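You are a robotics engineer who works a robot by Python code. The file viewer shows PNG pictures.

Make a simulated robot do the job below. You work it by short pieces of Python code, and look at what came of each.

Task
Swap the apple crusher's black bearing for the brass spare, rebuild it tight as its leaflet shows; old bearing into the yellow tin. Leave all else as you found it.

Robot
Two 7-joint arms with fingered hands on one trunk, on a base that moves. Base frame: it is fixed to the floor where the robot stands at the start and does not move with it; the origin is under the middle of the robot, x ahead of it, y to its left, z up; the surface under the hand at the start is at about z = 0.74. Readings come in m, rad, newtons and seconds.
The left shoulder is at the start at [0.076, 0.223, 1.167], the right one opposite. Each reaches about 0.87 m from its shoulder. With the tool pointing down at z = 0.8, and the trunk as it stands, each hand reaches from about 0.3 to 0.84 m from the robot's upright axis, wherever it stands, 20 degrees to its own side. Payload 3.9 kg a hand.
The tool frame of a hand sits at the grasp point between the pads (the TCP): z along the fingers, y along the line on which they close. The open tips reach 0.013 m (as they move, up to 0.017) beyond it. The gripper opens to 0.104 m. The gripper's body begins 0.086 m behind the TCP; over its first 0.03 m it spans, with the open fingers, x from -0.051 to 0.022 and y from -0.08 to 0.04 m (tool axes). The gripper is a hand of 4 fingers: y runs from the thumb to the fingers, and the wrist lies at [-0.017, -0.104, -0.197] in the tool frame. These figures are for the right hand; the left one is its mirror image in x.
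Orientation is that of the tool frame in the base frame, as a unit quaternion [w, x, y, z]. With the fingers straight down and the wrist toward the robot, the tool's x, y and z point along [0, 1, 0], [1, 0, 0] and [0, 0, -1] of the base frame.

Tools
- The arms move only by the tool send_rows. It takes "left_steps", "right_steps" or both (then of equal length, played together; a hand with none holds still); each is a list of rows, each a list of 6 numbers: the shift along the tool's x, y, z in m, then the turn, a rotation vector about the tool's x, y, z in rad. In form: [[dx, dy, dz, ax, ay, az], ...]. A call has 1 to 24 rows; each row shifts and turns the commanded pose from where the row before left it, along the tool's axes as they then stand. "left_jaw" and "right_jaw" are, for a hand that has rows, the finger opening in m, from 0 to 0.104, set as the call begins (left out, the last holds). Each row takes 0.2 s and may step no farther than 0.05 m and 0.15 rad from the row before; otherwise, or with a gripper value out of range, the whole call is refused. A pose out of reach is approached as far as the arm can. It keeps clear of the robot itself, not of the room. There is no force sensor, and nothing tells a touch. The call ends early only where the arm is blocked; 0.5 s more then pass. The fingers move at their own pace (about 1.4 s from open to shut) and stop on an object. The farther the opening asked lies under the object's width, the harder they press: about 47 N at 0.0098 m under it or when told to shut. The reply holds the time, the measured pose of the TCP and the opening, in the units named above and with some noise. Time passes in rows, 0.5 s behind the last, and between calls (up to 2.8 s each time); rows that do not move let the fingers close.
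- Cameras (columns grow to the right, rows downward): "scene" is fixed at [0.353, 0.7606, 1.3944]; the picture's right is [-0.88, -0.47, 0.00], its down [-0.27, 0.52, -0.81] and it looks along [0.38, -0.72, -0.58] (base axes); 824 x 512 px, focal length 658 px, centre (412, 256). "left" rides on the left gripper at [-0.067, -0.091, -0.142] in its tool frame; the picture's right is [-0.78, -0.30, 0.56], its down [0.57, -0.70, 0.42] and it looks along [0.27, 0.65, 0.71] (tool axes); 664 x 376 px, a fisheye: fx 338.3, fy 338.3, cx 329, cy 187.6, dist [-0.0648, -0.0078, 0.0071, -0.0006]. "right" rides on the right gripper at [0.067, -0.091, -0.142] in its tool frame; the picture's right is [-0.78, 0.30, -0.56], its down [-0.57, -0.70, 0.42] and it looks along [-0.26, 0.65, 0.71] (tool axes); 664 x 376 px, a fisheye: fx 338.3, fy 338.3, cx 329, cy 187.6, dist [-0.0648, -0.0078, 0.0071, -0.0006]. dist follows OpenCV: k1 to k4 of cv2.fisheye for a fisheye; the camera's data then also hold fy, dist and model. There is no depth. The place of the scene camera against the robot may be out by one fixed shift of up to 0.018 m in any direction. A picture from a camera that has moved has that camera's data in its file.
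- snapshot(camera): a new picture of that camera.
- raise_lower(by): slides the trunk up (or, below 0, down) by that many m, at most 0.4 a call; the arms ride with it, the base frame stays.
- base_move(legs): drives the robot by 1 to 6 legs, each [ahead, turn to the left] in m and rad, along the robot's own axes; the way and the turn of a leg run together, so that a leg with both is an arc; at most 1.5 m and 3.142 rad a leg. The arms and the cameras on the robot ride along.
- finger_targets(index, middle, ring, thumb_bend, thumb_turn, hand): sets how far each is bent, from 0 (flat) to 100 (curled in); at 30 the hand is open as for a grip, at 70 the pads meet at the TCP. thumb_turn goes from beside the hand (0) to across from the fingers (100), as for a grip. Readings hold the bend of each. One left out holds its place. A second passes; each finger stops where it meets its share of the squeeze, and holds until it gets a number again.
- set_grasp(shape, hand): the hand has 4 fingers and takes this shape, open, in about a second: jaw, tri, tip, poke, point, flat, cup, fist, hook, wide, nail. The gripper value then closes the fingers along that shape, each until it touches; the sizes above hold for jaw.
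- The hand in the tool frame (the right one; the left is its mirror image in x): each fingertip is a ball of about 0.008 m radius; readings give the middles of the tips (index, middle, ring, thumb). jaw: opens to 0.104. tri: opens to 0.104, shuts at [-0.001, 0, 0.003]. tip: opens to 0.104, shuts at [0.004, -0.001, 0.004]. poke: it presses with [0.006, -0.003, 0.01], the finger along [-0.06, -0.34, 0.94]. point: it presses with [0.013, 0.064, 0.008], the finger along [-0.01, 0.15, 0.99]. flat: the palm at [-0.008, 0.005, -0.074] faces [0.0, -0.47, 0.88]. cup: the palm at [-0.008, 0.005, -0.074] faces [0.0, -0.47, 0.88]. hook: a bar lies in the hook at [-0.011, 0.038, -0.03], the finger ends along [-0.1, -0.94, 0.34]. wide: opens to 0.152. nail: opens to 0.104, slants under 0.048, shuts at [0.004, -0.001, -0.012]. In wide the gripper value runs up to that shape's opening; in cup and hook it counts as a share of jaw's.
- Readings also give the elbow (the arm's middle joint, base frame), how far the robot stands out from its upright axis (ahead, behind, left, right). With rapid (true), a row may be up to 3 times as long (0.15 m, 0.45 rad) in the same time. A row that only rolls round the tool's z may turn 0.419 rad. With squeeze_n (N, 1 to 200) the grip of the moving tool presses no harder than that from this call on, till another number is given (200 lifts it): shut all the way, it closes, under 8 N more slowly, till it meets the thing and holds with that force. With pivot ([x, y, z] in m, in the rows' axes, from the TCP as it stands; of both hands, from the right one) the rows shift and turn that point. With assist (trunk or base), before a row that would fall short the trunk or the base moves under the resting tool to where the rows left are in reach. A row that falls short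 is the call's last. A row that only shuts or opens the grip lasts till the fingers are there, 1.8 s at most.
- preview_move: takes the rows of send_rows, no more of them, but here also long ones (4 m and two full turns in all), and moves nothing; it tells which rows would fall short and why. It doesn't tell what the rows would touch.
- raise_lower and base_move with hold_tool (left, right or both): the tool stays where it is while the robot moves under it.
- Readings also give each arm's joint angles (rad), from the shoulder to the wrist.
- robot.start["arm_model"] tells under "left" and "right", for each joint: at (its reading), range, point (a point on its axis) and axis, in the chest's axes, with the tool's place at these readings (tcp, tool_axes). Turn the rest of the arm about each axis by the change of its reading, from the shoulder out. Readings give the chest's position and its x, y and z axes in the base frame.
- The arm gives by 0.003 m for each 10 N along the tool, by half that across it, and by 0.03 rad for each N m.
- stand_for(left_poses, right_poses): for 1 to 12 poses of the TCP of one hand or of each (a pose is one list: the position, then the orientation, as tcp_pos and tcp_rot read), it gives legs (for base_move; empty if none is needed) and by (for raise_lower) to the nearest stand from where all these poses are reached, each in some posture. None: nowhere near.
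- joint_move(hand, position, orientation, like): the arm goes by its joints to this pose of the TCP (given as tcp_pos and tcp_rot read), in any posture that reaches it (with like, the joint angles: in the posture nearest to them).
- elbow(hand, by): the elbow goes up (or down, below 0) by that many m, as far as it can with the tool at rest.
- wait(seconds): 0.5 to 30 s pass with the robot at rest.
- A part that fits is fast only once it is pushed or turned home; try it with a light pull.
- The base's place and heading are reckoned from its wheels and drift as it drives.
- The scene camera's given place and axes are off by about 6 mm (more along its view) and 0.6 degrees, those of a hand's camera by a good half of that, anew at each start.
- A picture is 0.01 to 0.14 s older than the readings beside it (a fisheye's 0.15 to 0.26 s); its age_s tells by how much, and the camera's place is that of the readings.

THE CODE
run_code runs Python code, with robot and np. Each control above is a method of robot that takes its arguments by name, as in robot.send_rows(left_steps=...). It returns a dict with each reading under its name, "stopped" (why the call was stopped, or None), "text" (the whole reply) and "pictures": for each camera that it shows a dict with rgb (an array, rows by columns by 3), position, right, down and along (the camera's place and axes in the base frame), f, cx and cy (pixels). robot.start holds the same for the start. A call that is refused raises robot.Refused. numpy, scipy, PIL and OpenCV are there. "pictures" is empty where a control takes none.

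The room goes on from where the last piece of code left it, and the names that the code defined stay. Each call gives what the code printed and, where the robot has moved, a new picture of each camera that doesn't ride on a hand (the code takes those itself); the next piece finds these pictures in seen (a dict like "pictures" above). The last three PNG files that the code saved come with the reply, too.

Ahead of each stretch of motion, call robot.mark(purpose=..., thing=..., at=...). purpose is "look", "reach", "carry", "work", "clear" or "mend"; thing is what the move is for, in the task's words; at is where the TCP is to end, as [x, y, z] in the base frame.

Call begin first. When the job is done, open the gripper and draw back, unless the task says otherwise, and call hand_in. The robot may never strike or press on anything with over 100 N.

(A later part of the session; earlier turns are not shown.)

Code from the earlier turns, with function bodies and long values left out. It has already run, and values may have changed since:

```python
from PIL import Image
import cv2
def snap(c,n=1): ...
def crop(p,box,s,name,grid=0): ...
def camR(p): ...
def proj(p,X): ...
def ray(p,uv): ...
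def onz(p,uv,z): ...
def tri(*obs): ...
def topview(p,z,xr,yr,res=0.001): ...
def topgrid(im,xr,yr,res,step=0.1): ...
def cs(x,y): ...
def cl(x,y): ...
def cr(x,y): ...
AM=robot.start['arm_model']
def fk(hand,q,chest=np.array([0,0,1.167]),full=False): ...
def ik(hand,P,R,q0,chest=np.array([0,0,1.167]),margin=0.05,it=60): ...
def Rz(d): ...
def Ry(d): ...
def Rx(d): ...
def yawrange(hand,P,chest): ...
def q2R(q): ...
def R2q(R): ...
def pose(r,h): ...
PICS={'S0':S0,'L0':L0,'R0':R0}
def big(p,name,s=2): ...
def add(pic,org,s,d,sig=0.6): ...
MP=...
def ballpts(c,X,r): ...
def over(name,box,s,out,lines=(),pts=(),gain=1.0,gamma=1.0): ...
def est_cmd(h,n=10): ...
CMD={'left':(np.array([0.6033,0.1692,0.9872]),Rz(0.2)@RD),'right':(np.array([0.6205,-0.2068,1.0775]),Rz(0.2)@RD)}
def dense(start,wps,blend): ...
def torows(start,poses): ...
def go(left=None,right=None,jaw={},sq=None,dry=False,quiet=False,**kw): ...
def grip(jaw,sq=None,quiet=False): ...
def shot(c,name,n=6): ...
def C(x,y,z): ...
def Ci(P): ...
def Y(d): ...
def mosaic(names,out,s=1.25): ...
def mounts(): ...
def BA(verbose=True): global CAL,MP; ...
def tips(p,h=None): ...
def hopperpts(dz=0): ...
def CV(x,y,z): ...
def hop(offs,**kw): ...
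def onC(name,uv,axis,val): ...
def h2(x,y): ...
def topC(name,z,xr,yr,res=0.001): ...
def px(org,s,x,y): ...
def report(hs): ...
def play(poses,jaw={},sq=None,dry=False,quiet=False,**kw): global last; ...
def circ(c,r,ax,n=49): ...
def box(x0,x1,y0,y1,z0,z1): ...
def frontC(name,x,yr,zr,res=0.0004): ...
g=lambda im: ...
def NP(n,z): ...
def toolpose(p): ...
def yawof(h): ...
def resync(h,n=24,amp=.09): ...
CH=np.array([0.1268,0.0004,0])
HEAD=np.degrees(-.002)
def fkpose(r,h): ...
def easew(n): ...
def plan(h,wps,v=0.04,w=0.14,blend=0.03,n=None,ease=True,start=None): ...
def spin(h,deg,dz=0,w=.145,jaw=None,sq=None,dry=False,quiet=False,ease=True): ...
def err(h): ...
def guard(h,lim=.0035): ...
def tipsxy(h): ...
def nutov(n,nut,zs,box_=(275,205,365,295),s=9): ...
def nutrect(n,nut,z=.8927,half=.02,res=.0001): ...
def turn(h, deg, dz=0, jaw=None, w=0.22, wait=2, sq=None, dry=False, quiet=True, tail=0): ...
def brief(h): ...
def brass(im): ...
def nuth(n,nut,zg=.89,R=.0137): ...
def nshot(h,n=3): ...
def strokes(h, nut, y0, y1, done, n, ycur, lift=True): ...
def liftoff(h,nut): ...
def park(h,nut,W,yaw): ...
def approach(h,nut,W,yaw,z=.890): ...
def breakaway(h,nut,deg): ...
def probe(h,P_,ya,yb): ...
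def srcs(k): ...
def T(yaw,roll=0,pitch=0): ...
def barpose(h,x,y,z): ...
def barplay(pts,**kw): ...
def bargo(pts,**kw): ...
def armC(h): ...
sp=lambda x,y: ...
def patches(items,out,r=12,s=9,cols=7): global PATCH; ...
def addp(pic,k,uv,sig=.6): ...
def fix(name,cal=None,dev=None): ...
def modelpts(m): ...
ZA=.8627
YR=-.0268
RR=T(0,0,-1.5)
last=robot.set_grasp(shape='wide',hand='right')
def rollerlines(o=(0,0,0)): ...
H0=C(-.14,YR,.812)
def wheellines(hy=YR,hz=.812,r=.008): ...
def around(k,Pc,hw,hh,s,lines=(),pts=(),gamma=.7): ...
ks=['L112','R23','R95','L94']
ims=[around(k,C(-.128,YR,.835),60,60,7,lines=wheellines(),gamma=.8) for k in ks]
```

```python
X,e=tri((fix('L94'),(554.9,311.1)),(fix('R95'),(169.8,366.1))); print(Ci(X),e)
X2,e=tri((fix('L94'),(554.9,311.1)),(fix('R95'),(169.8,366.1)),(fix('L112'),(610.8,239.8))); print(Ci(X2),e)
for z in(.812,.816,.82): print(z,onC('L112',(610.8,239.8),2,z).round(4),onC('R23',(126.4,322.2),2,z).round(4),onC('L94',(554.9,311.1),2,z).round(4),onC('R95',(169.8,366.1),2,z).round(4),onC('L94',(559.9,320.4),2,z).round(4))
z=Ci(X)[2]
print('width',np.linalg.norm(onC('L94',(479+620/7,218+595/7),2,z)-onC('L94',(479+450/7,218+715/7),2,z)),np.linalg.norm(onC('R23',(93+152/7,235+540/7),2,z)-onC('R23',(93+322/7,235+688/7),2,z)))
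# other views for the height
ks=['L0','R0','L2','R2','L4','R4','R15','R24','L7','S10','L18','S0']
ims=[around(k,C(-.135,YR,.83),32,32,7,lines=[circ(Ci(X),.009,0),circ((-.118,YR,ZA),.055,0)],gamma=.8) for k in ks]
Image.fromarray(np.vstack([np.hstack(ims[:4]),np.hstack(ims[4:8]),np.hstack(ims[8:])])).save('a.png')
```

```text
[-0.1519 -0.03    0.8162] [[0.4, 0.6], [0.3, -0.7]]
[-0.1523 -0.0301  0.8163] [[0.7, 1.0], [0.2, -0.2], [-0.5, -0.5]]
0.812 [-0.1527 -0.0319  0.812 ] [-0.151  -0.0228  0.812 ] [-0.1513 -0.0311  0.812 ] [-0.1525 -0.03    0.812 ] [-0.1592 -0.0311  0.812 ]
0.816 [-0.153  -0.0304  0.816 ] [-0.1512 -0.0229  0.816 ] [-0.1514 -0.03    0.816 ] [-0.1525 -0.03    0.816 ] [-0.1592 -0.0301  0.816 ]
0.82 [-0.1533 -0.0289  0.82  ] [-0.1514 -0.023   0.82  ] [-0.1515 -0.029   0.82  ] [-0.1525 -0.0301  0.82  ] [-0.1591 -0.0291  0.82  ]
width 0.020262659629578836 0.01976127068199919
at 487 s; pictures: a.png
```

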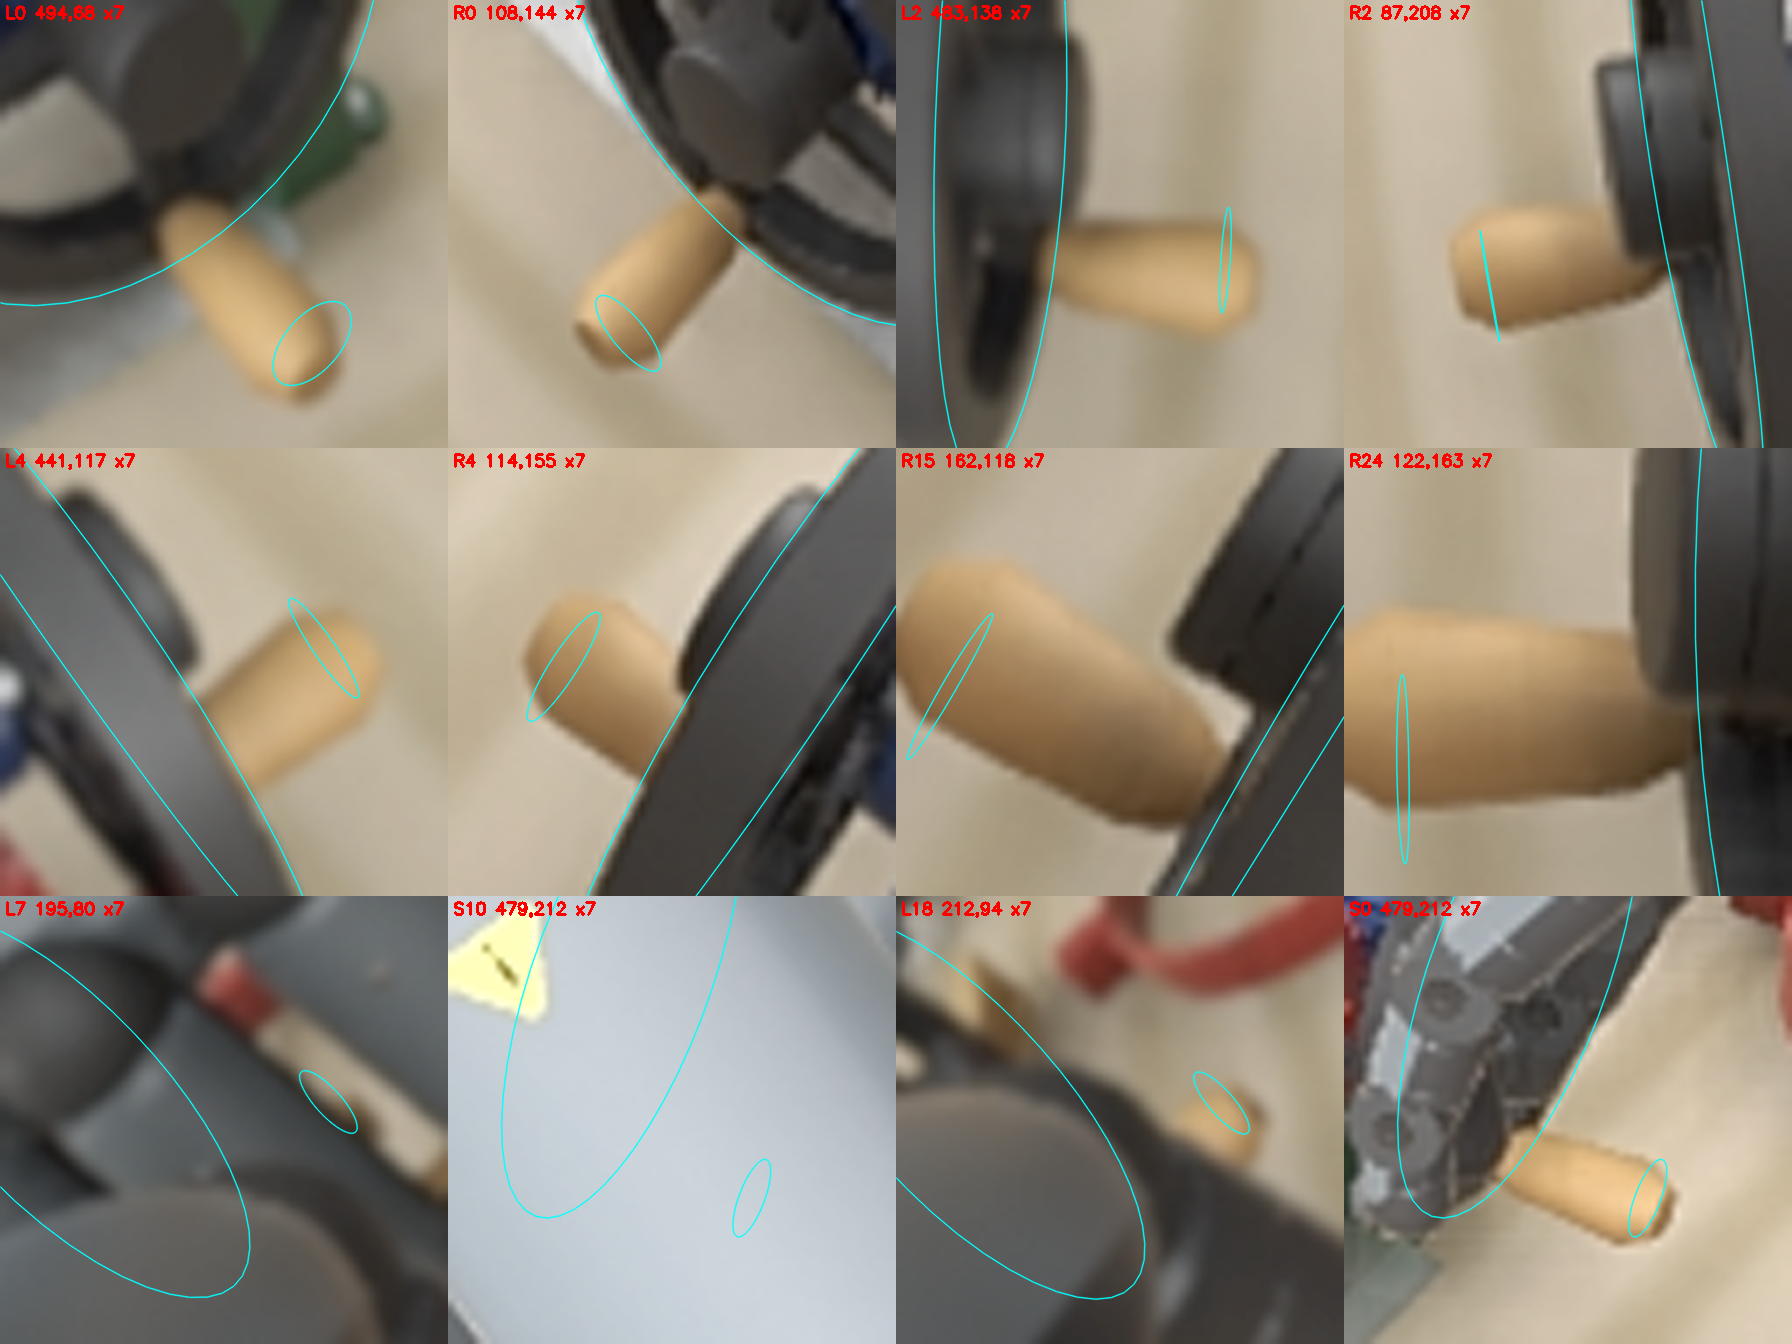

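```python
RC=Rz(np.degrees(MP['psi']))
PIV=np.array([.074,YR,ZA-.00625])
def tiltpose(Pc,Rm,th):   # pose given for the seated roller (C position, base rotation), roller tilted front-up by th about the rear bearing
    return C(*(PIV+Ry(th)@(np.array(Pc)-PIV))), RC@Ry(th)@RC.T@Rm
HK=np.array([-.146,-.0302,.815])
RH=T(-90,15,-57)
print('tool axes in C',(RC.T@RH).round(2).T)
r=robot.preview_move(left_steps=torows(CMD['left'],[(C(-.2,0,.92),T(-60,10,-35)),(C(*HK),RH)]))
print({k:v for k,v in r.items() if k!='pictures'})
def armpts(h,q):
    P_,R_,pts,axs=fk(h,q,np.array([0,0,1.167]),True); return [Ci(Rz(HEAD)@p+CH).round(3) for p in pts]
print(armpts('left',last['left_joint angles'])); print(armpts('right',last['right_joint angles']))
print(AM['left']['range'],AM['right']['range'])
print(MP)
```

```text
tool axes in C [[ 0.54 -0.22  0.81]
 [ 0.   -0.97 -0.26]
 [ 0.84  0.14 -0.53]]
{'stopped': None, 'text': 'left hand would fall short: row 1, 2 (row 1: the arm would meet the other arm; short by 0.048 m and 0.314 rad; another posture of the arm reaches the last pose; with assist the robot looks for a place from which the rows are in reach)\nleft fingertips at the last pose, as now bent (base frame): [[0.571, -0.072, 0.798], [0.582, -0.078, 0.815], [0.546, -0.053, 0.869], [0.58, -0.022, 0.821]]', 'left hand would fall short': 'row 1, 2 (row 1: the arm would meet the other arm; short by 0.048 m and 0.314 rad; another posture of the arm reaches the last pose; with assist the robot looks for a place from which the rows are in reach)', 'left fingertips at the last pose, as now bent (base frame)': [[0.571, -0.072, 0.798], [0.582, -0.078, 0.815], [0.546, -0.053, 0.869], [0.58, -0.022, 0.821]]}
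[array([-0.543,  0.134,  1.167]), array([-0.537,  0.203,  1.171]), array([-0.503,  0.275,  1.137]), array([-0.398,  0.432,  1.057]), array([-0.327,  0.345,  1.072]), array([-0.188,  0.169,  1.157]), array([-0.155,  0.169,  1.113])]
[array([-0.513, -0.172,  1.167]), array([-0.493, -0.238,  1.171]), array([-0.437, -0.273,  1.114]), array([-0.291, -0.329,  0.983]), array([-0.232, -0.232,  0.988]), array([-0.112, -0.044,  1.075]), array([-0.077, -0.044,  1.032])]
[[-1.15192, 2.96706], [-0.40143, 2.56563], [-2.56563, 2.56563], [0.03491, 2.51327], [-2.86234, 2.86234], [-2.00713, 2.00713], [-3.00197, 3.00197]] [[-1.15192, 2.96706], [-0.40143, 2.56563], [-2.56563, 2.56563], [0.03491, 2.51327], [-2.86234, 2.86234], [-2.00713, 2.00713], [-3.00197, 3.00197]]
{'cx': 0.7235314866660311, 'cy': -0.03400114828033562, 'psi': -0.10093852256258584, 'sa': 0.06404475663253911, 'sb': 0.0859174551498207, 'sz': 0.8943975087898935, 'fa': 0.0641177250722632, 'fb': 0.10717389079179244, 'fz': 0.746537769328456, 'hx': -0.0003083626841973735, 'hy': -0.00016361780951792902, 'so': 0.04418570105747266, 'si': 0.03574954245963147, 'sl': 0.09170394506594873, 'st': 0.9899225385746523, 'ew': 0.06474014166224432, 'eo': 0.06976643299644791, 'ei': 0.061599172355113765, 'et': 0.9898127296572568, 'tz': 0.8957721242655852, 'ox': 0.0005981119503286856, 'oy': -0.00016199102601890345, 'oa': -0.00010316893719431574}
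at 487 s; pictures: scene
```

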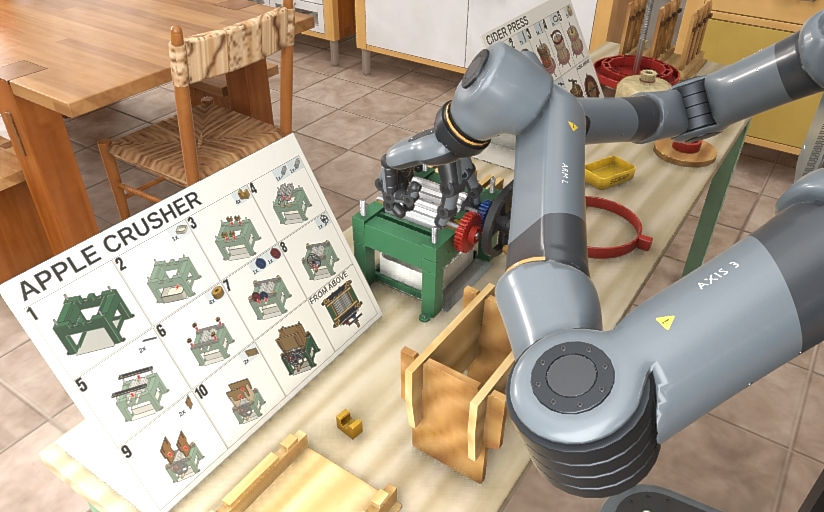

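```python
def rgrip(th,x0=-.030,rho=20,back=0.):
    P_,R_=tiltpose((x0,YR,ZA),T(90,rho,0),th); return P_-back*R_[:,2],R_
def lgrip(th,back=0.):
    P_,R_=tiltpose(HK,RH,th); return P_-back*R_[:,2],R_
for th,rho in((15,20),(17,15),(17,20),(17,25),(19,20)):
  for op in(.062,.046):
    P_,R_=rgrip(th,rho=rho); s=op/2+.008
    tp=[Ci(P_+R_@np.array(t)) for t in([.010,s,.0035],[-.011,s,.004],[-.033,s,.0005],[0,-s,.002])]
    print(th,rho,op,'V gap mm',[round(1000*(np.hypot(t[1]+YR,t[2]-ZA)-.033),1) for t in tp[:3]],'thumb',tp[3].round(4),'over rail',round(1000*(tp[3][2]-.008-.865),1))
def simarm(h,poses,q=None,every=3):
    q=np.array(last[h+'_joint angles']) if q is None else q
    for i,(P_,R_) in enumerate(poses):
        q,e=ik(h,Rz(-HEAD)@(P_-CH),Rz(-HEAD)@R_,q)
        if i%every==0 or i==len(poses)-1:
            a=armpts(h,q); print(h,i,Ci(P_).round(3),'e %.4f'%e,q.round(2),'elb',a[3],'wr',a[5])
    return q
WR=[(C(-.0005,YR,.935),RR),rgrip(17,back=.055)]
WL=[(C(-.19,.085,.95),T(-50,5,-28)),lgrip(0,.045),lgrip(0)]
simarm('right',plan('right',WR)+[rgrip(17)]); q=simarm('left',plan('left',WL)+[lgrip(t) for t in(6,12,17)])
print(HEAD,CH)
```

```text
15 20 0.062 V gap mm [np.float64(9.1), np.float64(3.6), np.float64(1.9)] thumb [-0.0288 -0.0628  0.8747] over rail 1.7
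15 20 0.046 V gap mm [np.float64(10.2), np.float64(5.2), np.float64(4.0)] thumb [-0.0281 -0.0552  0.8773] over rail 4.3
17 15 0.062 V gap mm [np.float64(9.2), np.float64(3.1), np.float64(0.6)] thumb [-0.0271 -0.064   0.8813] over rail 8.3
17 15 0.046 V gap mm [np.float64(10.9), np.float64(5.3), np.float64(3.3)] thumb [-0.0265 -0.0562  0.8833] over rail 10.3
17 20 0.062 V gap mm [np.float64(12.5), np.float64(6.3), np.float64(3.8)] thumb [-0.0281 -0.0628  0.8783] over rail 5.3
17 20 0.046 V gap mm [np.float64(13.3), np.float64(7.7), np.float64(5.7)] thumb [-0.0273 -0.0552  0.8809] over rail 7.9
17 25 0.062 V gap mm [np.float64(15.8), np.float64(9.6), np.float64(7.1)] thumb [-0.029  -0.0613  0.8753] over rail 2.3
17 25 0.046 V gap mm [np.float64(15.9), np.float64(10.1), np.float64(8.2)] thumb [-0.028  -0.0541  0.8786] over rail 5.6
19 20 0.062 V gap mm [np.float64(15.9), np.float64(9.0), np.float64(5.8)] thumb [-0.0273 -0.0628  0.8818] over rail 8.8
19 20 0.046 V gap mm [np.float64(16.5), np.float64(10.1), np.float64(7.5)] thumb [-0.0264 -0.0552  0.8844] over rail 11.4
right 0 [-0.    -0.027  0.903] e 0.0000 [ 0.7   0.55 -0.84  1.89  0.29 -1.58  1.15] elb [-0.284 -0.326  0.989] wr [-0.11  -0.044  1.097]
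right 3 [-0.002 -0.031  0.935] e 0.0000 [ 0.65  0.67 -0.69  2.    0.55 -1.37  0.85] elb [-0.295 -0.363  0.999] wr [-0.098 -0.102  1.124]
right 6 [-0.004 -0.036  0.939] e 0.0000 [ 0.6   0.76 -0.56  1.97  0.99 -1.13  0.37] elb [-0.307 -0.392  1.009] wr [-0.062 -0.161  1.114]
right 9 [-0.007 -0.041  0.94 ] e 0.0001 [ 0.66  0.76 -0.47  1.77  1.51 -1.15 -0.23] elb [-0.295 -0.389  1.021] wr [-0.007 -0.2    1.097]
right 12 [-0.008 -0.045  0.942] e 0.0000 [ 0.77  0.67 -0.43  1.47  1.81 -1.39 -0.68] elb [-0.269 -0.359  1.03 ] wr [ 0.047 -0.211  1.081]
right 14 [-0.024 -0.027  0.893] e 0.0000 [ 0.71  0.62 -0.48  1.46  1.78 -1.34 -0.76] elb [-0.279 -0.35   1.009] wr [ 0.036 -0.192  1.03 ]
left 0 [-0.092  0.145  0.959] e 0.0000 [ 0.64  1.01 -0.76  2.34  0.62 -1.47  1.06] elb [-0.403  0.435  1.057] wr [-0.2    0.165  1.153]
left 3 [-0.134  0.119  0.955] e 0.0002 [ 0.2   0.51 -0.54  2.46  0.2  -1.55  0.31] elb [-0.476  0.335  0.918] wr [-0.264  0.159  1.132]
left 6 [-0.176  0.092  0.95 ] e 0.0179 [-0.23 -0.35 -0.57  2.46 -0.19 -1.52 -0.83] elb [-0.569  0.086  0.902] wr [-0.299  0.149  1.11 ]
left 9 [-0.188  0.049  0.917] e 0.0070 [-0.53 -0.35 -0.78  2.46 -0.19 -1.31 -1.3 ] elb [-0.638  0.068  0.924] wr [-0.328  0.117  1.069]
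left 12 [-0.185 -0.003  0.87 ] e 0.0000 [-0.52 -0.14 -0.88  2.33 -0.22 -1.08 -1.48] elb [-0.662  0.121  0.91 ] wr [-0.337  0.067  1.018]
left 15 [-0.153 -0.031  0.819] e 0.0000 [-0.38 -0.08 -0.84  2.11 -0.18 -0.94 -1.6 ] elb [-0.63   0.146  0.893] wr [-0.308  0.038  0.963]
left 18 [-0.15  -0.03   0.862] e 0.0000 [-0.23 -0.23 -0.78  2.16 -0.13 -1.36 -1.55] elb [-0.58   0.113  0.892] wr [-0.272  0.039  1.035]
left 19 [-0.149 -0.03   0.881] e 0.0000 [-0.15 -0.31 -0.74  2.15 -0.12 -1.53 -1.53] elb [-0.554  0.095  0.897] wr [-0.255  0.039  1.064]
-0.11459155902616465 [0.1268 0.0004 0.    ]
at 487 s; pictures: none, as the robot has not moved
```

```python
def prev(W):
    n=max(len(w) for w in W.values()); k=max(1,int(np.ceil(n/24))); ix=list(range(n-1,-1,-k))[::-1]
    r=robot.preview_move(**{h+'_steps':torows(CMD[h],[W[h][i] for i in ix]) for h in W}); print(n,[l[:260] for l in r['text'].split('\n') if 'fingertips' not in l]); return r
for pitch,roll in((-57,15),(-50,10),(-50,0)):
    RH=T(-90,roll,pitch)
    WR=[(C(-.0005,YR,.935),RR),rgrip(17,back=.055)]
    WL=[(C(-.125,.10,.95),T(-55,0,-5)),(C(-.172,.01,.895),T(-85,roll*.6,pitch*.6)),lgrip(0,.040)]
    n=16; pl_=plan('left',WL,n=n)+[lgrip(0,.02),lgrip(0)]+[lgrip(t) for t in(6,12,17)]; pr_=plan('right',WR,n=n); pr_=pr_+[pr_[-1]]*5
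    print(pitch,roll,len(plan('left',WL)),len(plan('right',WR))); prev({'left':pl_+[pl_[-1]],'right':pr_+[rgrip(17)]})
    simarm('left',pl_,every=4)
```

```text
-57 15 18 14
22 ['every row is in reach']
left 0 [-0.088  0.146  0.959] e 0.0000 [ 0.65  1.01 -0.74  2.32  0.67 -1.46  1.03] elb [-0.402  0.434  1.058] wr [-0.192  0.17   1.155]
left 4 [-0.113  0.114  0.952] e 0.0000 [ 0.61  1.11 -0.71  2.37  0.93 -1.14  0.47] elb [-0.422  0.452  1.074] wr [-0.197  0.19   1.145]
left 8 [-0.145  0.061  0.926] e 0.0000 [ 0.65  1.06 -0.89  2.43  0.84 -1.05  0.03] elb [-0.409  0.441  1.064] wr [-0.226  0.146  1.116]
left 12 [-0.175 -0.007  0.873] e 0.0000 [ 0.63  0.85 -1.3   2.4   0.15 -1.06 -0.2 ] elb [-0.396  0.399  1.01 ] wr [-0.3    0.066  1.042]
left 16 [-0.163 -0.033  0.826] e 0.0000 [ 0.58  0.72 -1.46  2.18 -0.25 -0.96 -0.22] elb [-0.402  0.373  0.978] wr [-0.318  0.037  0.97 ]
left 20 [-0.149 -0.03   0.881] e 0.0000 [ 0.83  0.78 -1.29  2.3   0.45 -1.1  -0.31] elb [-0.346  0.376  1.037] wr [-0.255  0.039  1.064]
-50 10 17 14
22 ['every row is in reach']
left 0 [-0.087  0.146  0.959] e 0.0000 [ 0.65  1.01 -0.74  2.31  0.67 -1.46  1.03] elb [-0.401  0.434  1.058] wr [-0.192  0.17   1.155]
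left 4 [-0.111  0.117  0.953] e 0.0000 [ 0.61  1.11 -0.7   2.37  0.91 -1.16  0.51] elb [-0.421  0.451  1.073] wr [-0.197  0.19   1.146]
left 8 [-0.142  0.067  0.93 ] e 0.0000 [ 0.64  1.08 -0.84  2.42  0.93 -1.04  0.04] elb [-0.412  0.444  1.068] wr [-0.215  0.157  1.121]
left 12 [-0.173 -0.004  0.877] e 0.0000 [ 0.62  0.88 -1.22  2.41  0.32 -1.02 -0.19] elb [-0.398  0.406  1.016] wr [-0.282  0.079  1.054]
left 16 [-0.161 -0.032  0.828] e 0.0000 [ 0.56  0.74 -1.38  2.21 -0.09 -0.93 -0.23] elb [-0.406  0.377  0.979] wr [-0.301  0.046  0.983]
left 20 [-0.149 -0.03   0.881] e 0.0000 [ 0.82  0.79 -1.23  2.29  0.59 -1.06 -0.28] elb [-0.347  0.38   1.039] wr [-0.237  0.049  1.07 ]
-50 0 16 14
22 ['every row is in reach']
left 0 [-0.087  0.146  0.959] e 0.0000 [ 0.65  1.01 -0.74  2.31  0.67 -1.46  1.04] elb [-0.401  0.434  1.058] wr [-0.192  0.17   1.155]
left 4 [-0.111  0.117  0.953] e 0.0000 [ 0.61  1.11 -0.7   2.37  0.9  -1.16  0.53] elb [-0.421  0.451  1.073] wr [-0.197  0.19   1.146]
left 8 [-0.141  0.07   0.932] e 0.0000 [ 0.61  1.1  -0.81  2.42  0.95 -1.    0.05] elb [-0.42   0.448  1.068] wr [-0.215  0.167  1.119]
left 12 [-0.173 -0.002  0.878] e 0.0000 [ 0.5   0.92 -1.14  2.42  0.32 -0.88 -0.2 ] elb [-0.428  0.417  1.008] wr [-0.281  0.102  1.043]
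left 16 [-0.161 -0.03   0.828] e 0.0000 [ 0.36  0.76 -1.24  2.2  -0.14 -0.71 -0.25] elb [-0.455  0.385  0.959] wr [-0.301  0.074  0.967]
left 20 [-0.149 -0.03   0.881] e 0.0000 [ 0.7   0.84 -1.17  2.31  0.51 -0.91 -0.23] elb [-0.378  0.395  1.022] wr [-0.241  0.074  1.055]
at 487 s; pictures: scene
```

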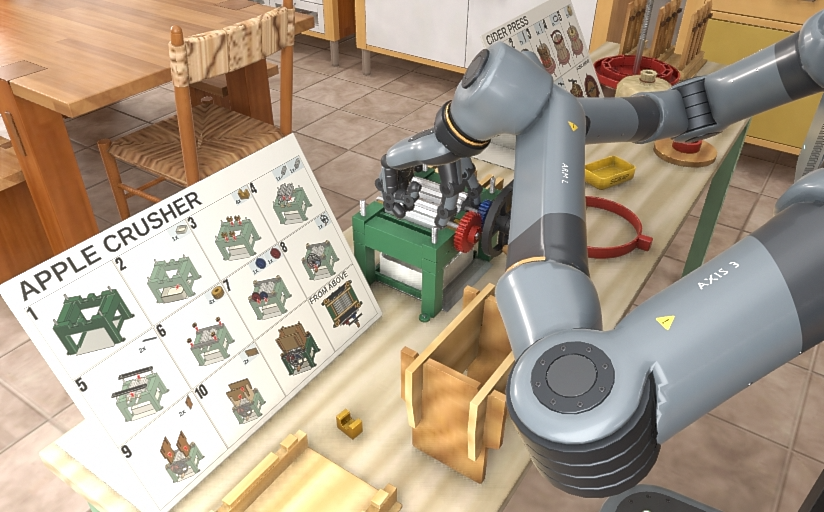

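```python
def boxpts(x0,x1,y0,y1,z0,z1,d=.006):
    ax=[np.linspace(a,b,max(2,int(np.ceil((b-a)/d))+1)) for a,b in((x0,x1),(y0,y1),(z0,z1))]
    return np.stack(np.meshgrid(*ax),-1).reshape(-1,3)
def handpts(h,o,tri_=True):
    s=o/2
    L=[boxpts(-.02,.02,s,s+.018,-.015,.011),boxpts(-.022,.022,s,max(.06,s+.025),-.1,-.015),boxpts(-.009,.009,-s-.018,-s,-.015,.011),boxpts(-.014,.014,-max(.062,s+.02),-s,-.09,-.015),
       boxpts(-.051,.025,-.08,.04,-.13,-.086),boxpts(.04,.095,-.12,-.065,-.17,-.125),boxpts(-.06,.03,-.15,-.05,-.24,-.14)]
    L+=[boxpts(-.048,-.02,-.02,.045,-.1,-.015)] if tri_ else [boxpts(-.043,-.02,s,s+.018,-.015,.009),boxpts(-.051,-.02,s,max(.06,s+.025),-.1,-.015)]
    X=np.vstack(L); 
    if h=='left': X=X*[-1,1,1]
    return X
def toC(X): return (X-C(0,0,0))@RC
def dcyl(X,x0,x1,y,z,r): 
    a=np.maximum(x0-X[:,0],X[:,0]-x1); b=np.hypot(X[:,1]-y,X[:,2]-z)-r
    return (np.hypot(np.maximum(a,0),np.maximum(b,0))+np.minimum(np.maximum(a,b),0)).min()
def dbox(X,x0,x1,y0,y1,z0,z1):
    q=np.maximum(np.array([x0,y0,z0])-X,X-np.array([x1,y1,z1])); return (np.linalg.norm(np.maximum(q,0),axis=1)+np.minimum(q.max(1),0)).min()
def clear_(h,poses,o,tri_=True,obs=None):
    Hp=handpts(h,o,tri_); out={}
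    for i,(P_,R_) in enumerate(poses):
        X=toC(P_+Hp@R_.T)
        for k,f in obs.items():
            d=f(X)
            if k not in out or d<out[k][0]: out[k]=(round(float(d),4),i)
    print(h,out)
OB={'wheel':lambda X:dcyl(X,-.119,-.108,YR,ZA,.055),'hub':lambda X:dcyl(X,-.132,-.108,YR,ZA,.016),'red':lambda X:dcyl(X,-.106,-.08,-YR,ZA,.033),
    'frame':lambda X:dbox(X,-.076,.076,-.105,.105,.74,.8697),'studs':lambda X:min(dbox(X,sx-.004,sx+.004,sy-.004,sy+.004,.8,.896) for sx in(-.064,.064) for sy in(-.086,.086)),
    'hopper':lambda X:dbox(X,-.323,-.137,.174,.316,.74,.893),'table':lambda X:X[:,2].min()-.754,'lroll':lambda X:dcyl(X,-.049,.049,-YR,ZA,.025)}
RH=T(-90,12,-55)
WR=[(C(-.0005,YR,.935),RR),rgrip(17,back=.06)]
WL=[(C(-.128,.10,.95),T(-55,0,-6)),(C(-.182,.02,.895),T(-85,7,-36)),lgrip(0,.040)]
pl_=plan('left',WL); n=len(pl_); pr_=plan('right',WR,n=n)
clear_('left',pl_+[lgrip(0,.02),lgrip(0)],.038,obs=OB); clear_('right',pr_[2:],.114,False,obs=OB)
prev({'left':pl_,'right':pr_})
d=[min(np.linalg.norm((a[0]+handpts('left',.038)[::7]@a[1].T)[:,None]-(b[0]+handpts('right',.114,False)[::7]@b[1].T)[None],axis=2).ravel()) for a,b in zip(pl_,pr_)]; print(np.round(d,3))
```

```text
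left {'wheel': (0.0065, 18), 'hub': (-0.0012, 18), 'red': (0.0282, 18), 'frame': (0.0495, 18), 'studs': (0.0487, 6), 'hopper': (0.0552, 3), 'table': (0.0311, 18), 'lroll': (0.0754, 8)}
right {'wheel': (0.0317, 0), 'hub': (0.0513, 0), 'red': (0.0464, 0), 'frame': (0.041, 14), 'studs': (0.0242, 5), 'hopper': (0.201, 14), 'table': (0.1557, 14), 'lroll': (0.042, 0)}
17 ['every row is in reach']
[0.044 0.044 0.044 0.047 0.052 0.056 0.063 0.074 0.082 0.095 0.109 0.125 0.131 0.135 0.141 0.147 0.149]
at 487 s; pictures: scene
```

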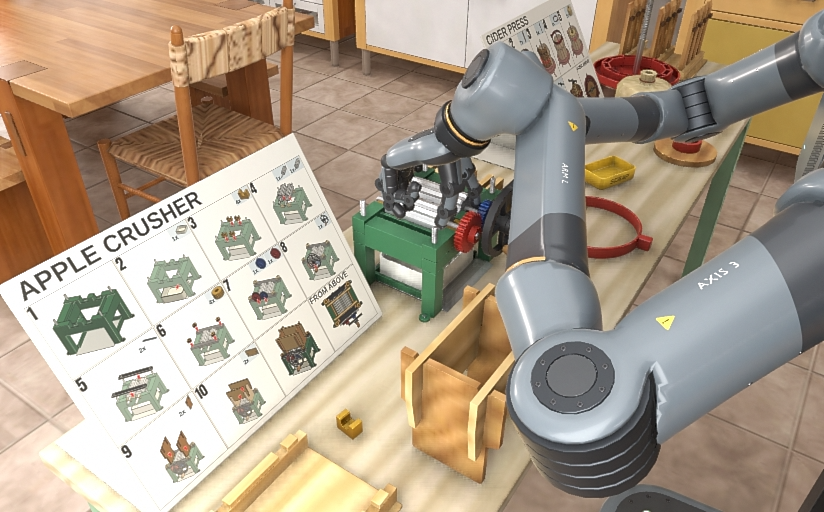

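```python
RH=T(-90,12,-61); HK=np.array([-.1475,-.0302,.8145])
WL=[(C(-.128,.10,.95),T(-55,0,-6)),(C(-.185,.02,.89),T(-85,7,-38)),lgrip(0,.036)]
pl_=plan('left',WL); n=len(pl_); pr_=plan('right',WR,n=n)
clear_('left',pl_+[lgrip(0,.02),lgrip(0)],.038,obs=OB)
r=prev({'left':pl_+[lgrip(0)]+[lgrip(t) for t in(6,12,17)],'right':pr_+[pr_[-1]]*3+[rgrip(17)]})
assert 'every row' in r['text']
robot.mark(purpose='reach',thing="hand wheel's handle (left hand) and right roller (right hand)",at=[float(v) for v in lgrip(0)[0]])
play({'left':pl_+[pl_[-1]],'right':pr_+[pr_[-1]]})
kl=nshot('left',5); kr=nshot('right',5); print(kl,kr)
def knoblines(th=0,o=(0,0,0)):
    L=[circ((x,HK[1],.815),r_,0) for x,r_ in((-.127,.008),(-.152,.010),(-.160,.0065))]+[circ((x,YR,ZA),rr,0) for x,rr in((-.118,.055),(-.131,.015))]
    return [[tiltpose(Ci(p)+o,np.eye(3),th)[0] for p in l] for l in L]
over(kl,(0,0,664,376),2,'a.png',knoblines(),gamma=.8); over(kr,(0,0,664,376),2,'b.png',rollerlines(),gamma=.8)
```

```text
left {'wheel': (0.0092, 19), 'hub': (0.0053, 19), 'red': (0.0294, 10), 'frame': (0.0522, 19), 'studs': (0.0485, 6), 'hopper': (0.0552, 3), 'table': (0.0305, 19), 'lroll': (0.0755, 8)}
22 ['every row is in reach']
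left t 490.9 C [-0.179  -0.0338  0.8316] err [-0.9 -2.5  0.4] fk [-0.6 -1.2 -0.1] deg [0.3  0.03 0.07] [0.26 0.03 0.05] open 0.0394 [56.0, 56.0, 95.0, 54.0, 100.0] q [0.374, 0.703, -1.372, 2.194, -0.407, -0.892, -0.312] cz 1.1671
right t 490.9 C [-0.0071 -0.0473  0.9468] err [-0.9  2.4 -2.7] fk [-0.4  1.2 -1. ] deg [ 0.03 -0.09  0.07] [ 0.16 -0.16  0.03] open 0.1143 [28.0, 27.0, 27.0, 16.0, 97.0] q [0.77, 0.644, -0.394, 1.449, 1.803, -1.438, -0.709] cz 1.1671
L113 R114
at 491 s; pictures: scene, a.png, b.png
```

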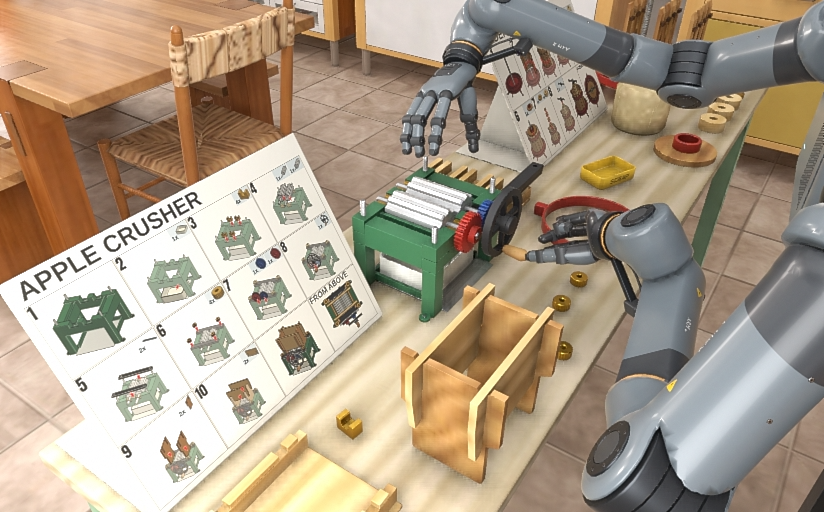

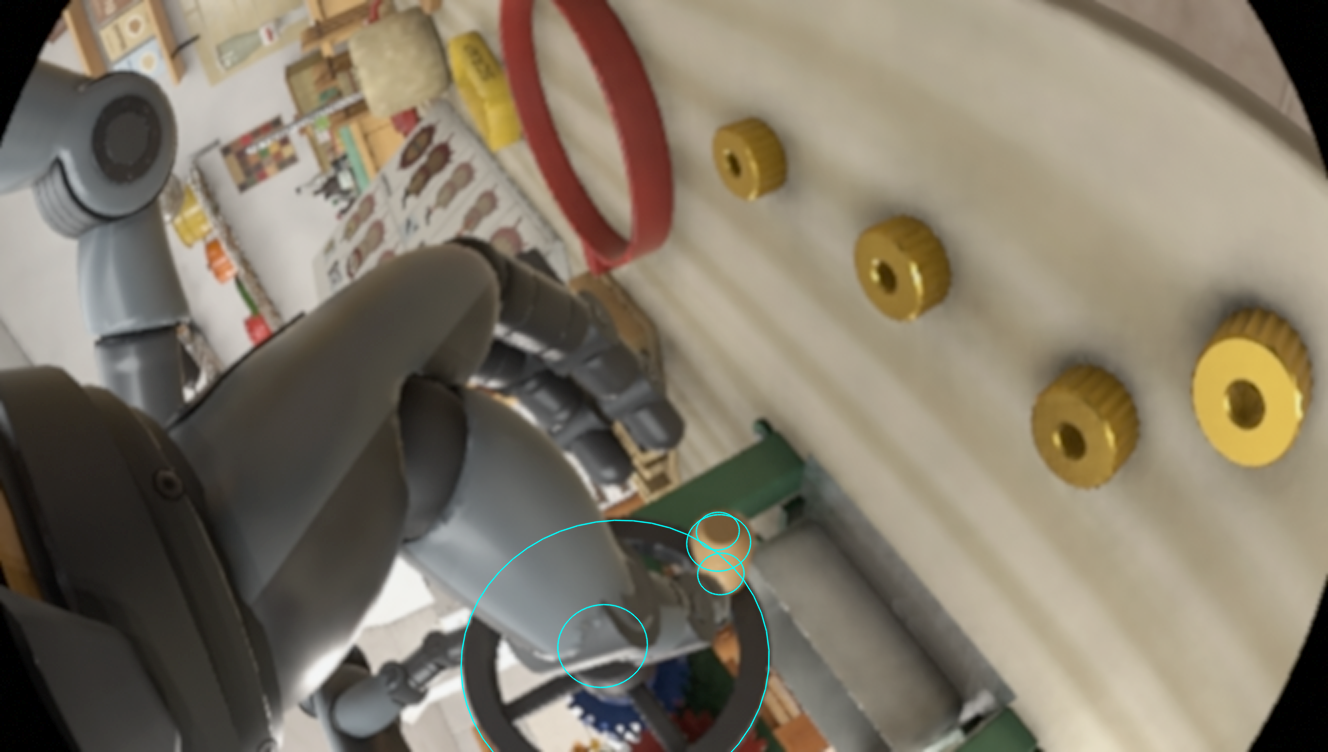

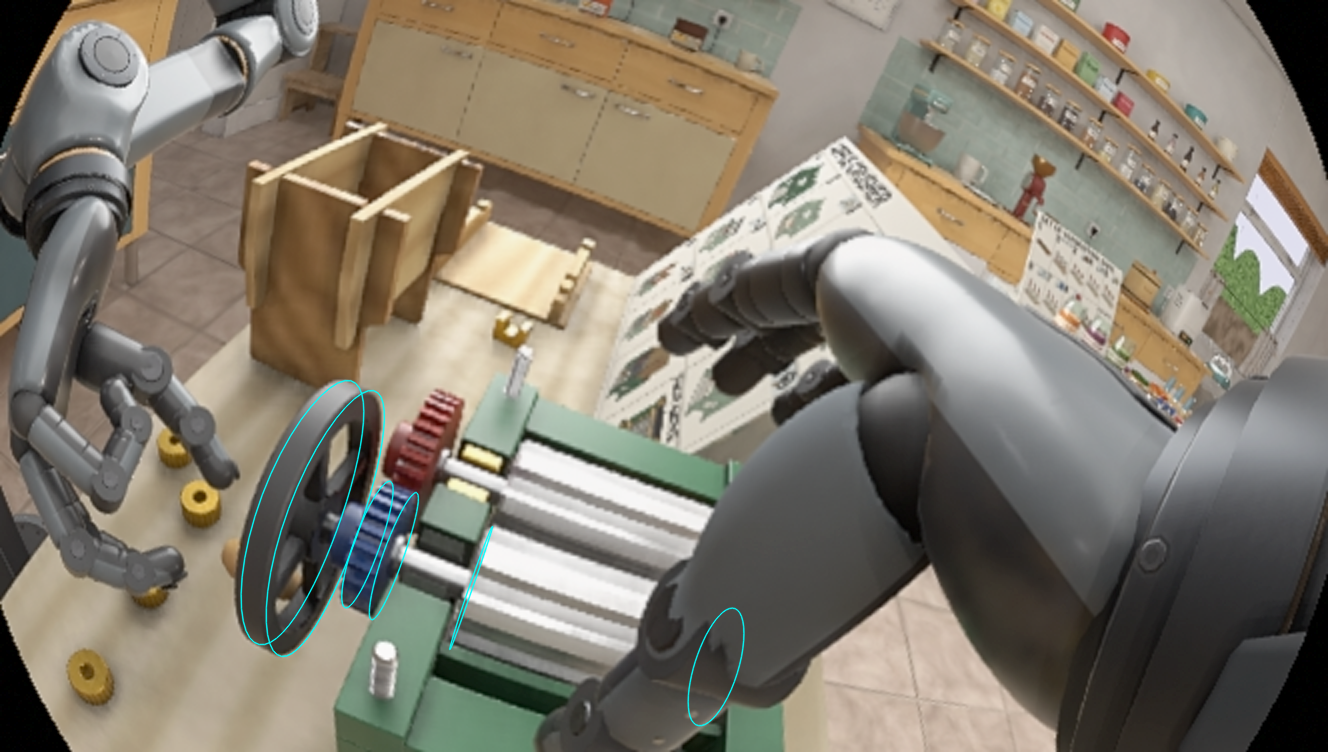

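```python
ks=['R114','R18','R26','R15','R24','R4']
ims=[around(k,C(-.095,YR,.865),45,45,7,gamma=.55) for k in ks]
Image.fromarray(np.vstack([np.hstack(ims[:3]),np.hstack(ims[3:])])).save('a.png')
```

```text
at 491 s; pictures: a.png
```

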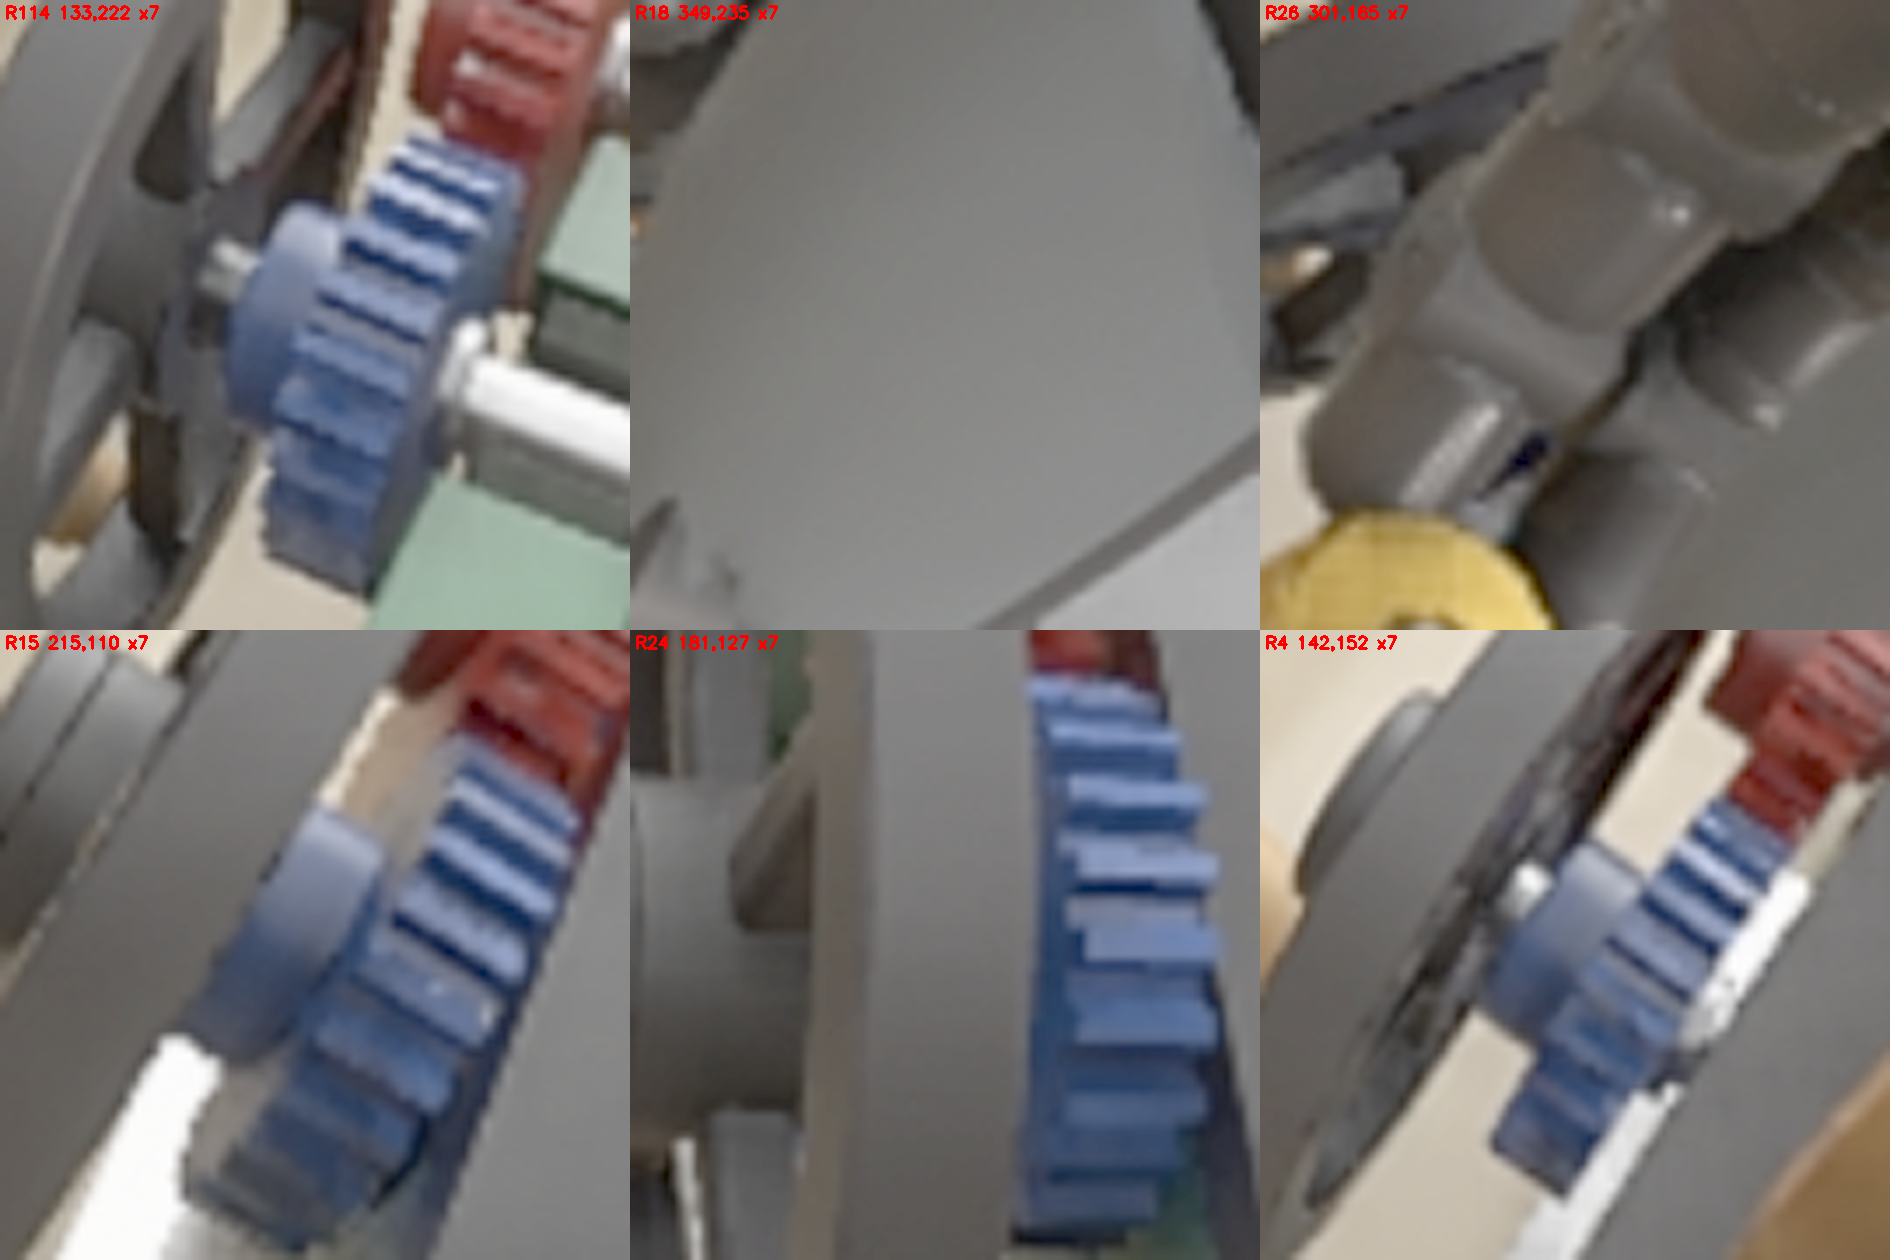

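```python
robot.mark(purpose='reach',thing="hand wheel's handle",at=[float(v) for v in lgrip(0)[0]])
pl_=plan('left',[lgrip(0)],v=.015); n=len(pl_); pr_=plan('right',[rgrip(17,back=.05)],n=n)
play({'left':pl_+[pl_[-1]],'right':pr_+[pr_[-1]]},jaw={'right':.062}); guard('left')
kl0=nshot('left',3); kr0=nshot('right',3)
a=around(kl0,C(*HK),80,80,5,knoblines()); b=around(kr0,C(*HK),80,80,5,knoblines())
Image.fromarray(np.hstack([a,b])).save('a.png'); print(kl0,kr0)
```

```text
left t 492.4 C [-0.1475 -0.0302  0.8145] err [-0.   2.7 -0.7] fk [-0.7  1.3  0.4] deg [0.21 0.2  0.03] [ 0.19 -0.01 -0.02] open 0.0394 [56.0, 56.0, 95.0, 54.0, 100.0] q [0.403, 0.698, -1.335, 2.098, -0.367, -0.801, -0.302] cz 1.1671
right t 492.4 C [-0.0099 -0.0439  0.9378] err [-1.4 -0.1 -2.1] fk [-1.7 -0.4 -1.7] deg [-0.03 -0.18 -0.17] [-0.01 -0.12 -0.12] open 0.0681 [46.0, 46.0, 46.0, 42.0, 99.0] q [0.75, 0.641, -0.401, 1.463, 1.792, -1.424, -0.712] cz 1.1671
L115 R116
at 492 s; pictures: scene, a.png
```

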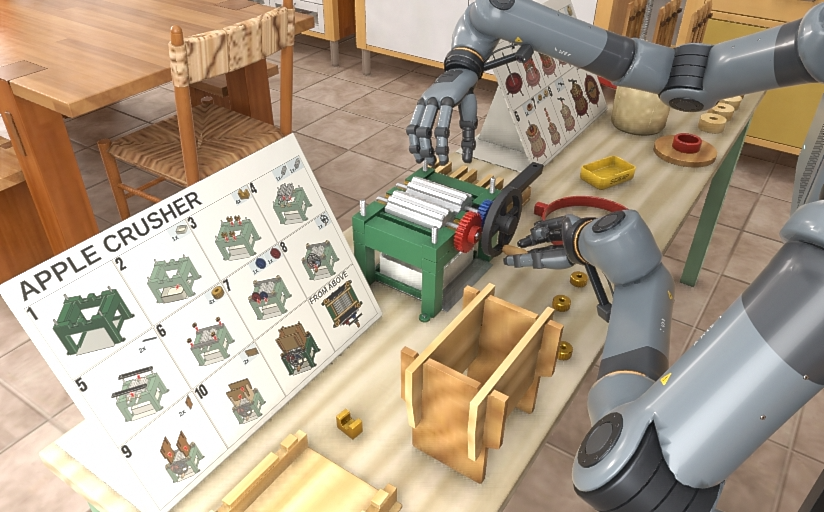

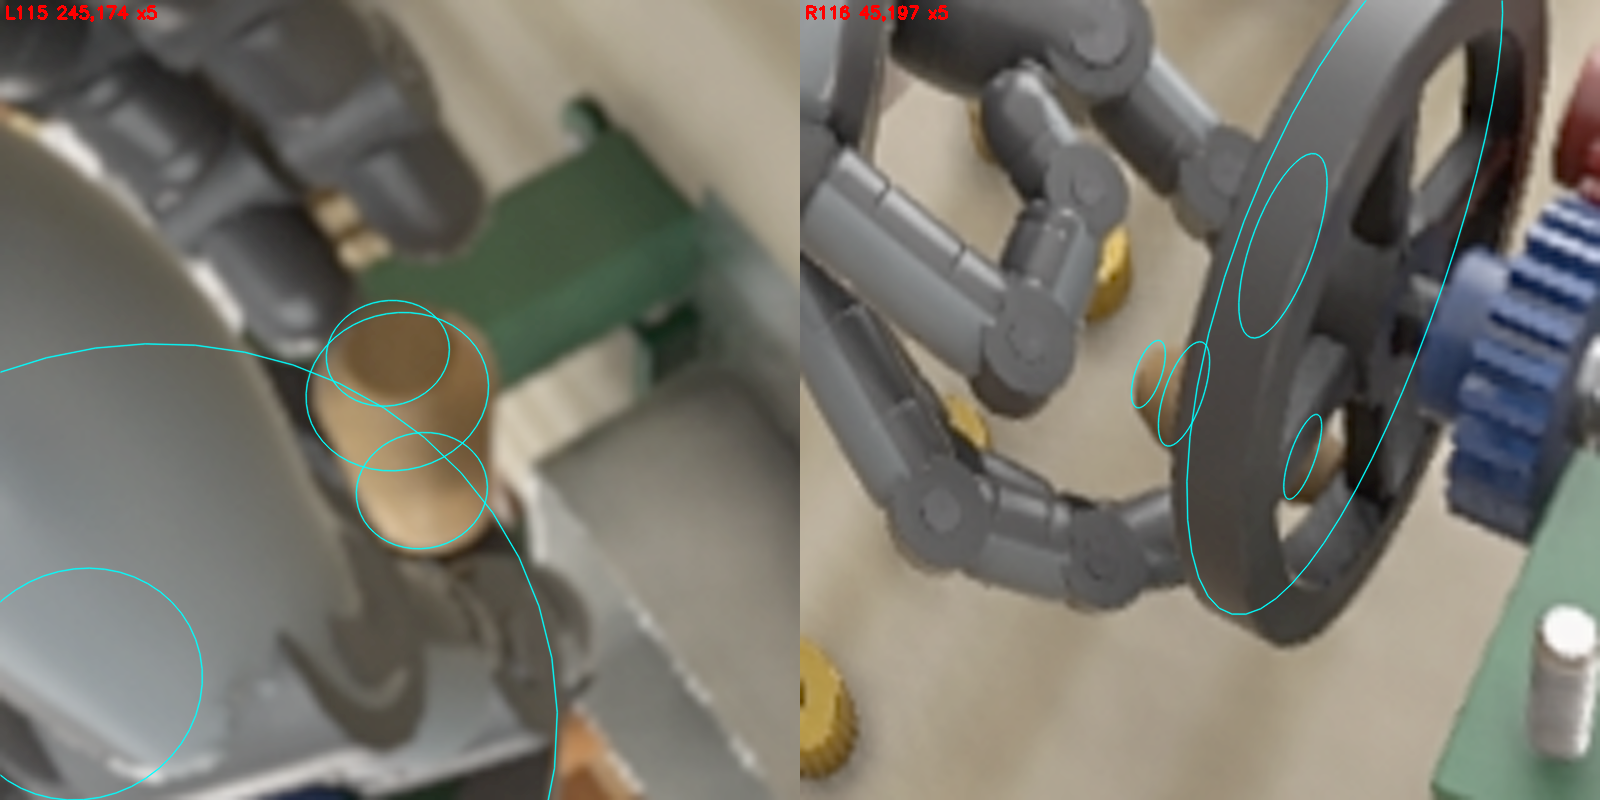

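```python
robot.mark(purpose='work',thing="right roller (front end lifted by the wheel's handle)",at=[float(v) for v in lgrip(17)[0]])
grip({'left':.004},sq=35); print(last['left_fingertips'])
kl1=nshot('left',3); kr1=nshot('right',3)
guard('left',.004)
play({'left':[lgrip(t) for t in(.7,1.8,3,4,4)]}); print(last['left_fingertips'])
kl2=nshot('left',3); kr2=nshot('right',3)
a=around(kl1,C(*HK),80,80,4,knoblines()); b=around(kl2,lgrip(4)[0],80,80,4,knoblines(4))
c=around(kr1,C(-.08,YR,.87),80,80,4); d=around(kr2,C(-.08,YR,.87),80,80,4)
Image.fromarray(np.vstack([np.hstack([a,b]),np.hstack([c,d])])).save('a.png'); print(kl1,kr1,kl2,kr2)
```

```text
left t 494.3 C [-0.1475 -0.0302  0.8145] err [-0.   2.7 -0.9] fk [-1.2  1.6 -0.3] deg [0.21 0.2  0.03] [0.19 0.1  0.01] open 0.0136 [67.0, 66.0, 95.0, 63.0, 100.0] q [0.401, 0.698, -1.335, 2.098, -0.367, -0.801, -0.302] cz 1.1671
[[-0.0082, 0.0127, 0.0041], [0.0115, 0.0131, 0.004], [0.03, -0.0064, -0.0543], [-0.0002, -0.0171, 0.0027]]
left t 495.8 C [-0.1499 -0.0302  0.8301] err [0.  0.8 0.1] fk [ 0.4  1.  -0.3] deg [ 0.01 -0.31 -0.12] [ 0.09 -0.32 -0.19] open 0.0109 [67.0, 67.0, 100.0, 64.0, 100.0] q [0.464, 0.719, -1.33, 2.171, -0.215, -0.869, -0.337] cz 1.1659
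[[-0.0076, 0.0117, 0.0028], [0.0111, 0.0118, 0.0029], [0.0302, -0.0052, -0.0641], [0.0002, -0.0133, 0.0016]]
L117 R118 L119 R120
at 496 s; pictures: scene, a.png
```

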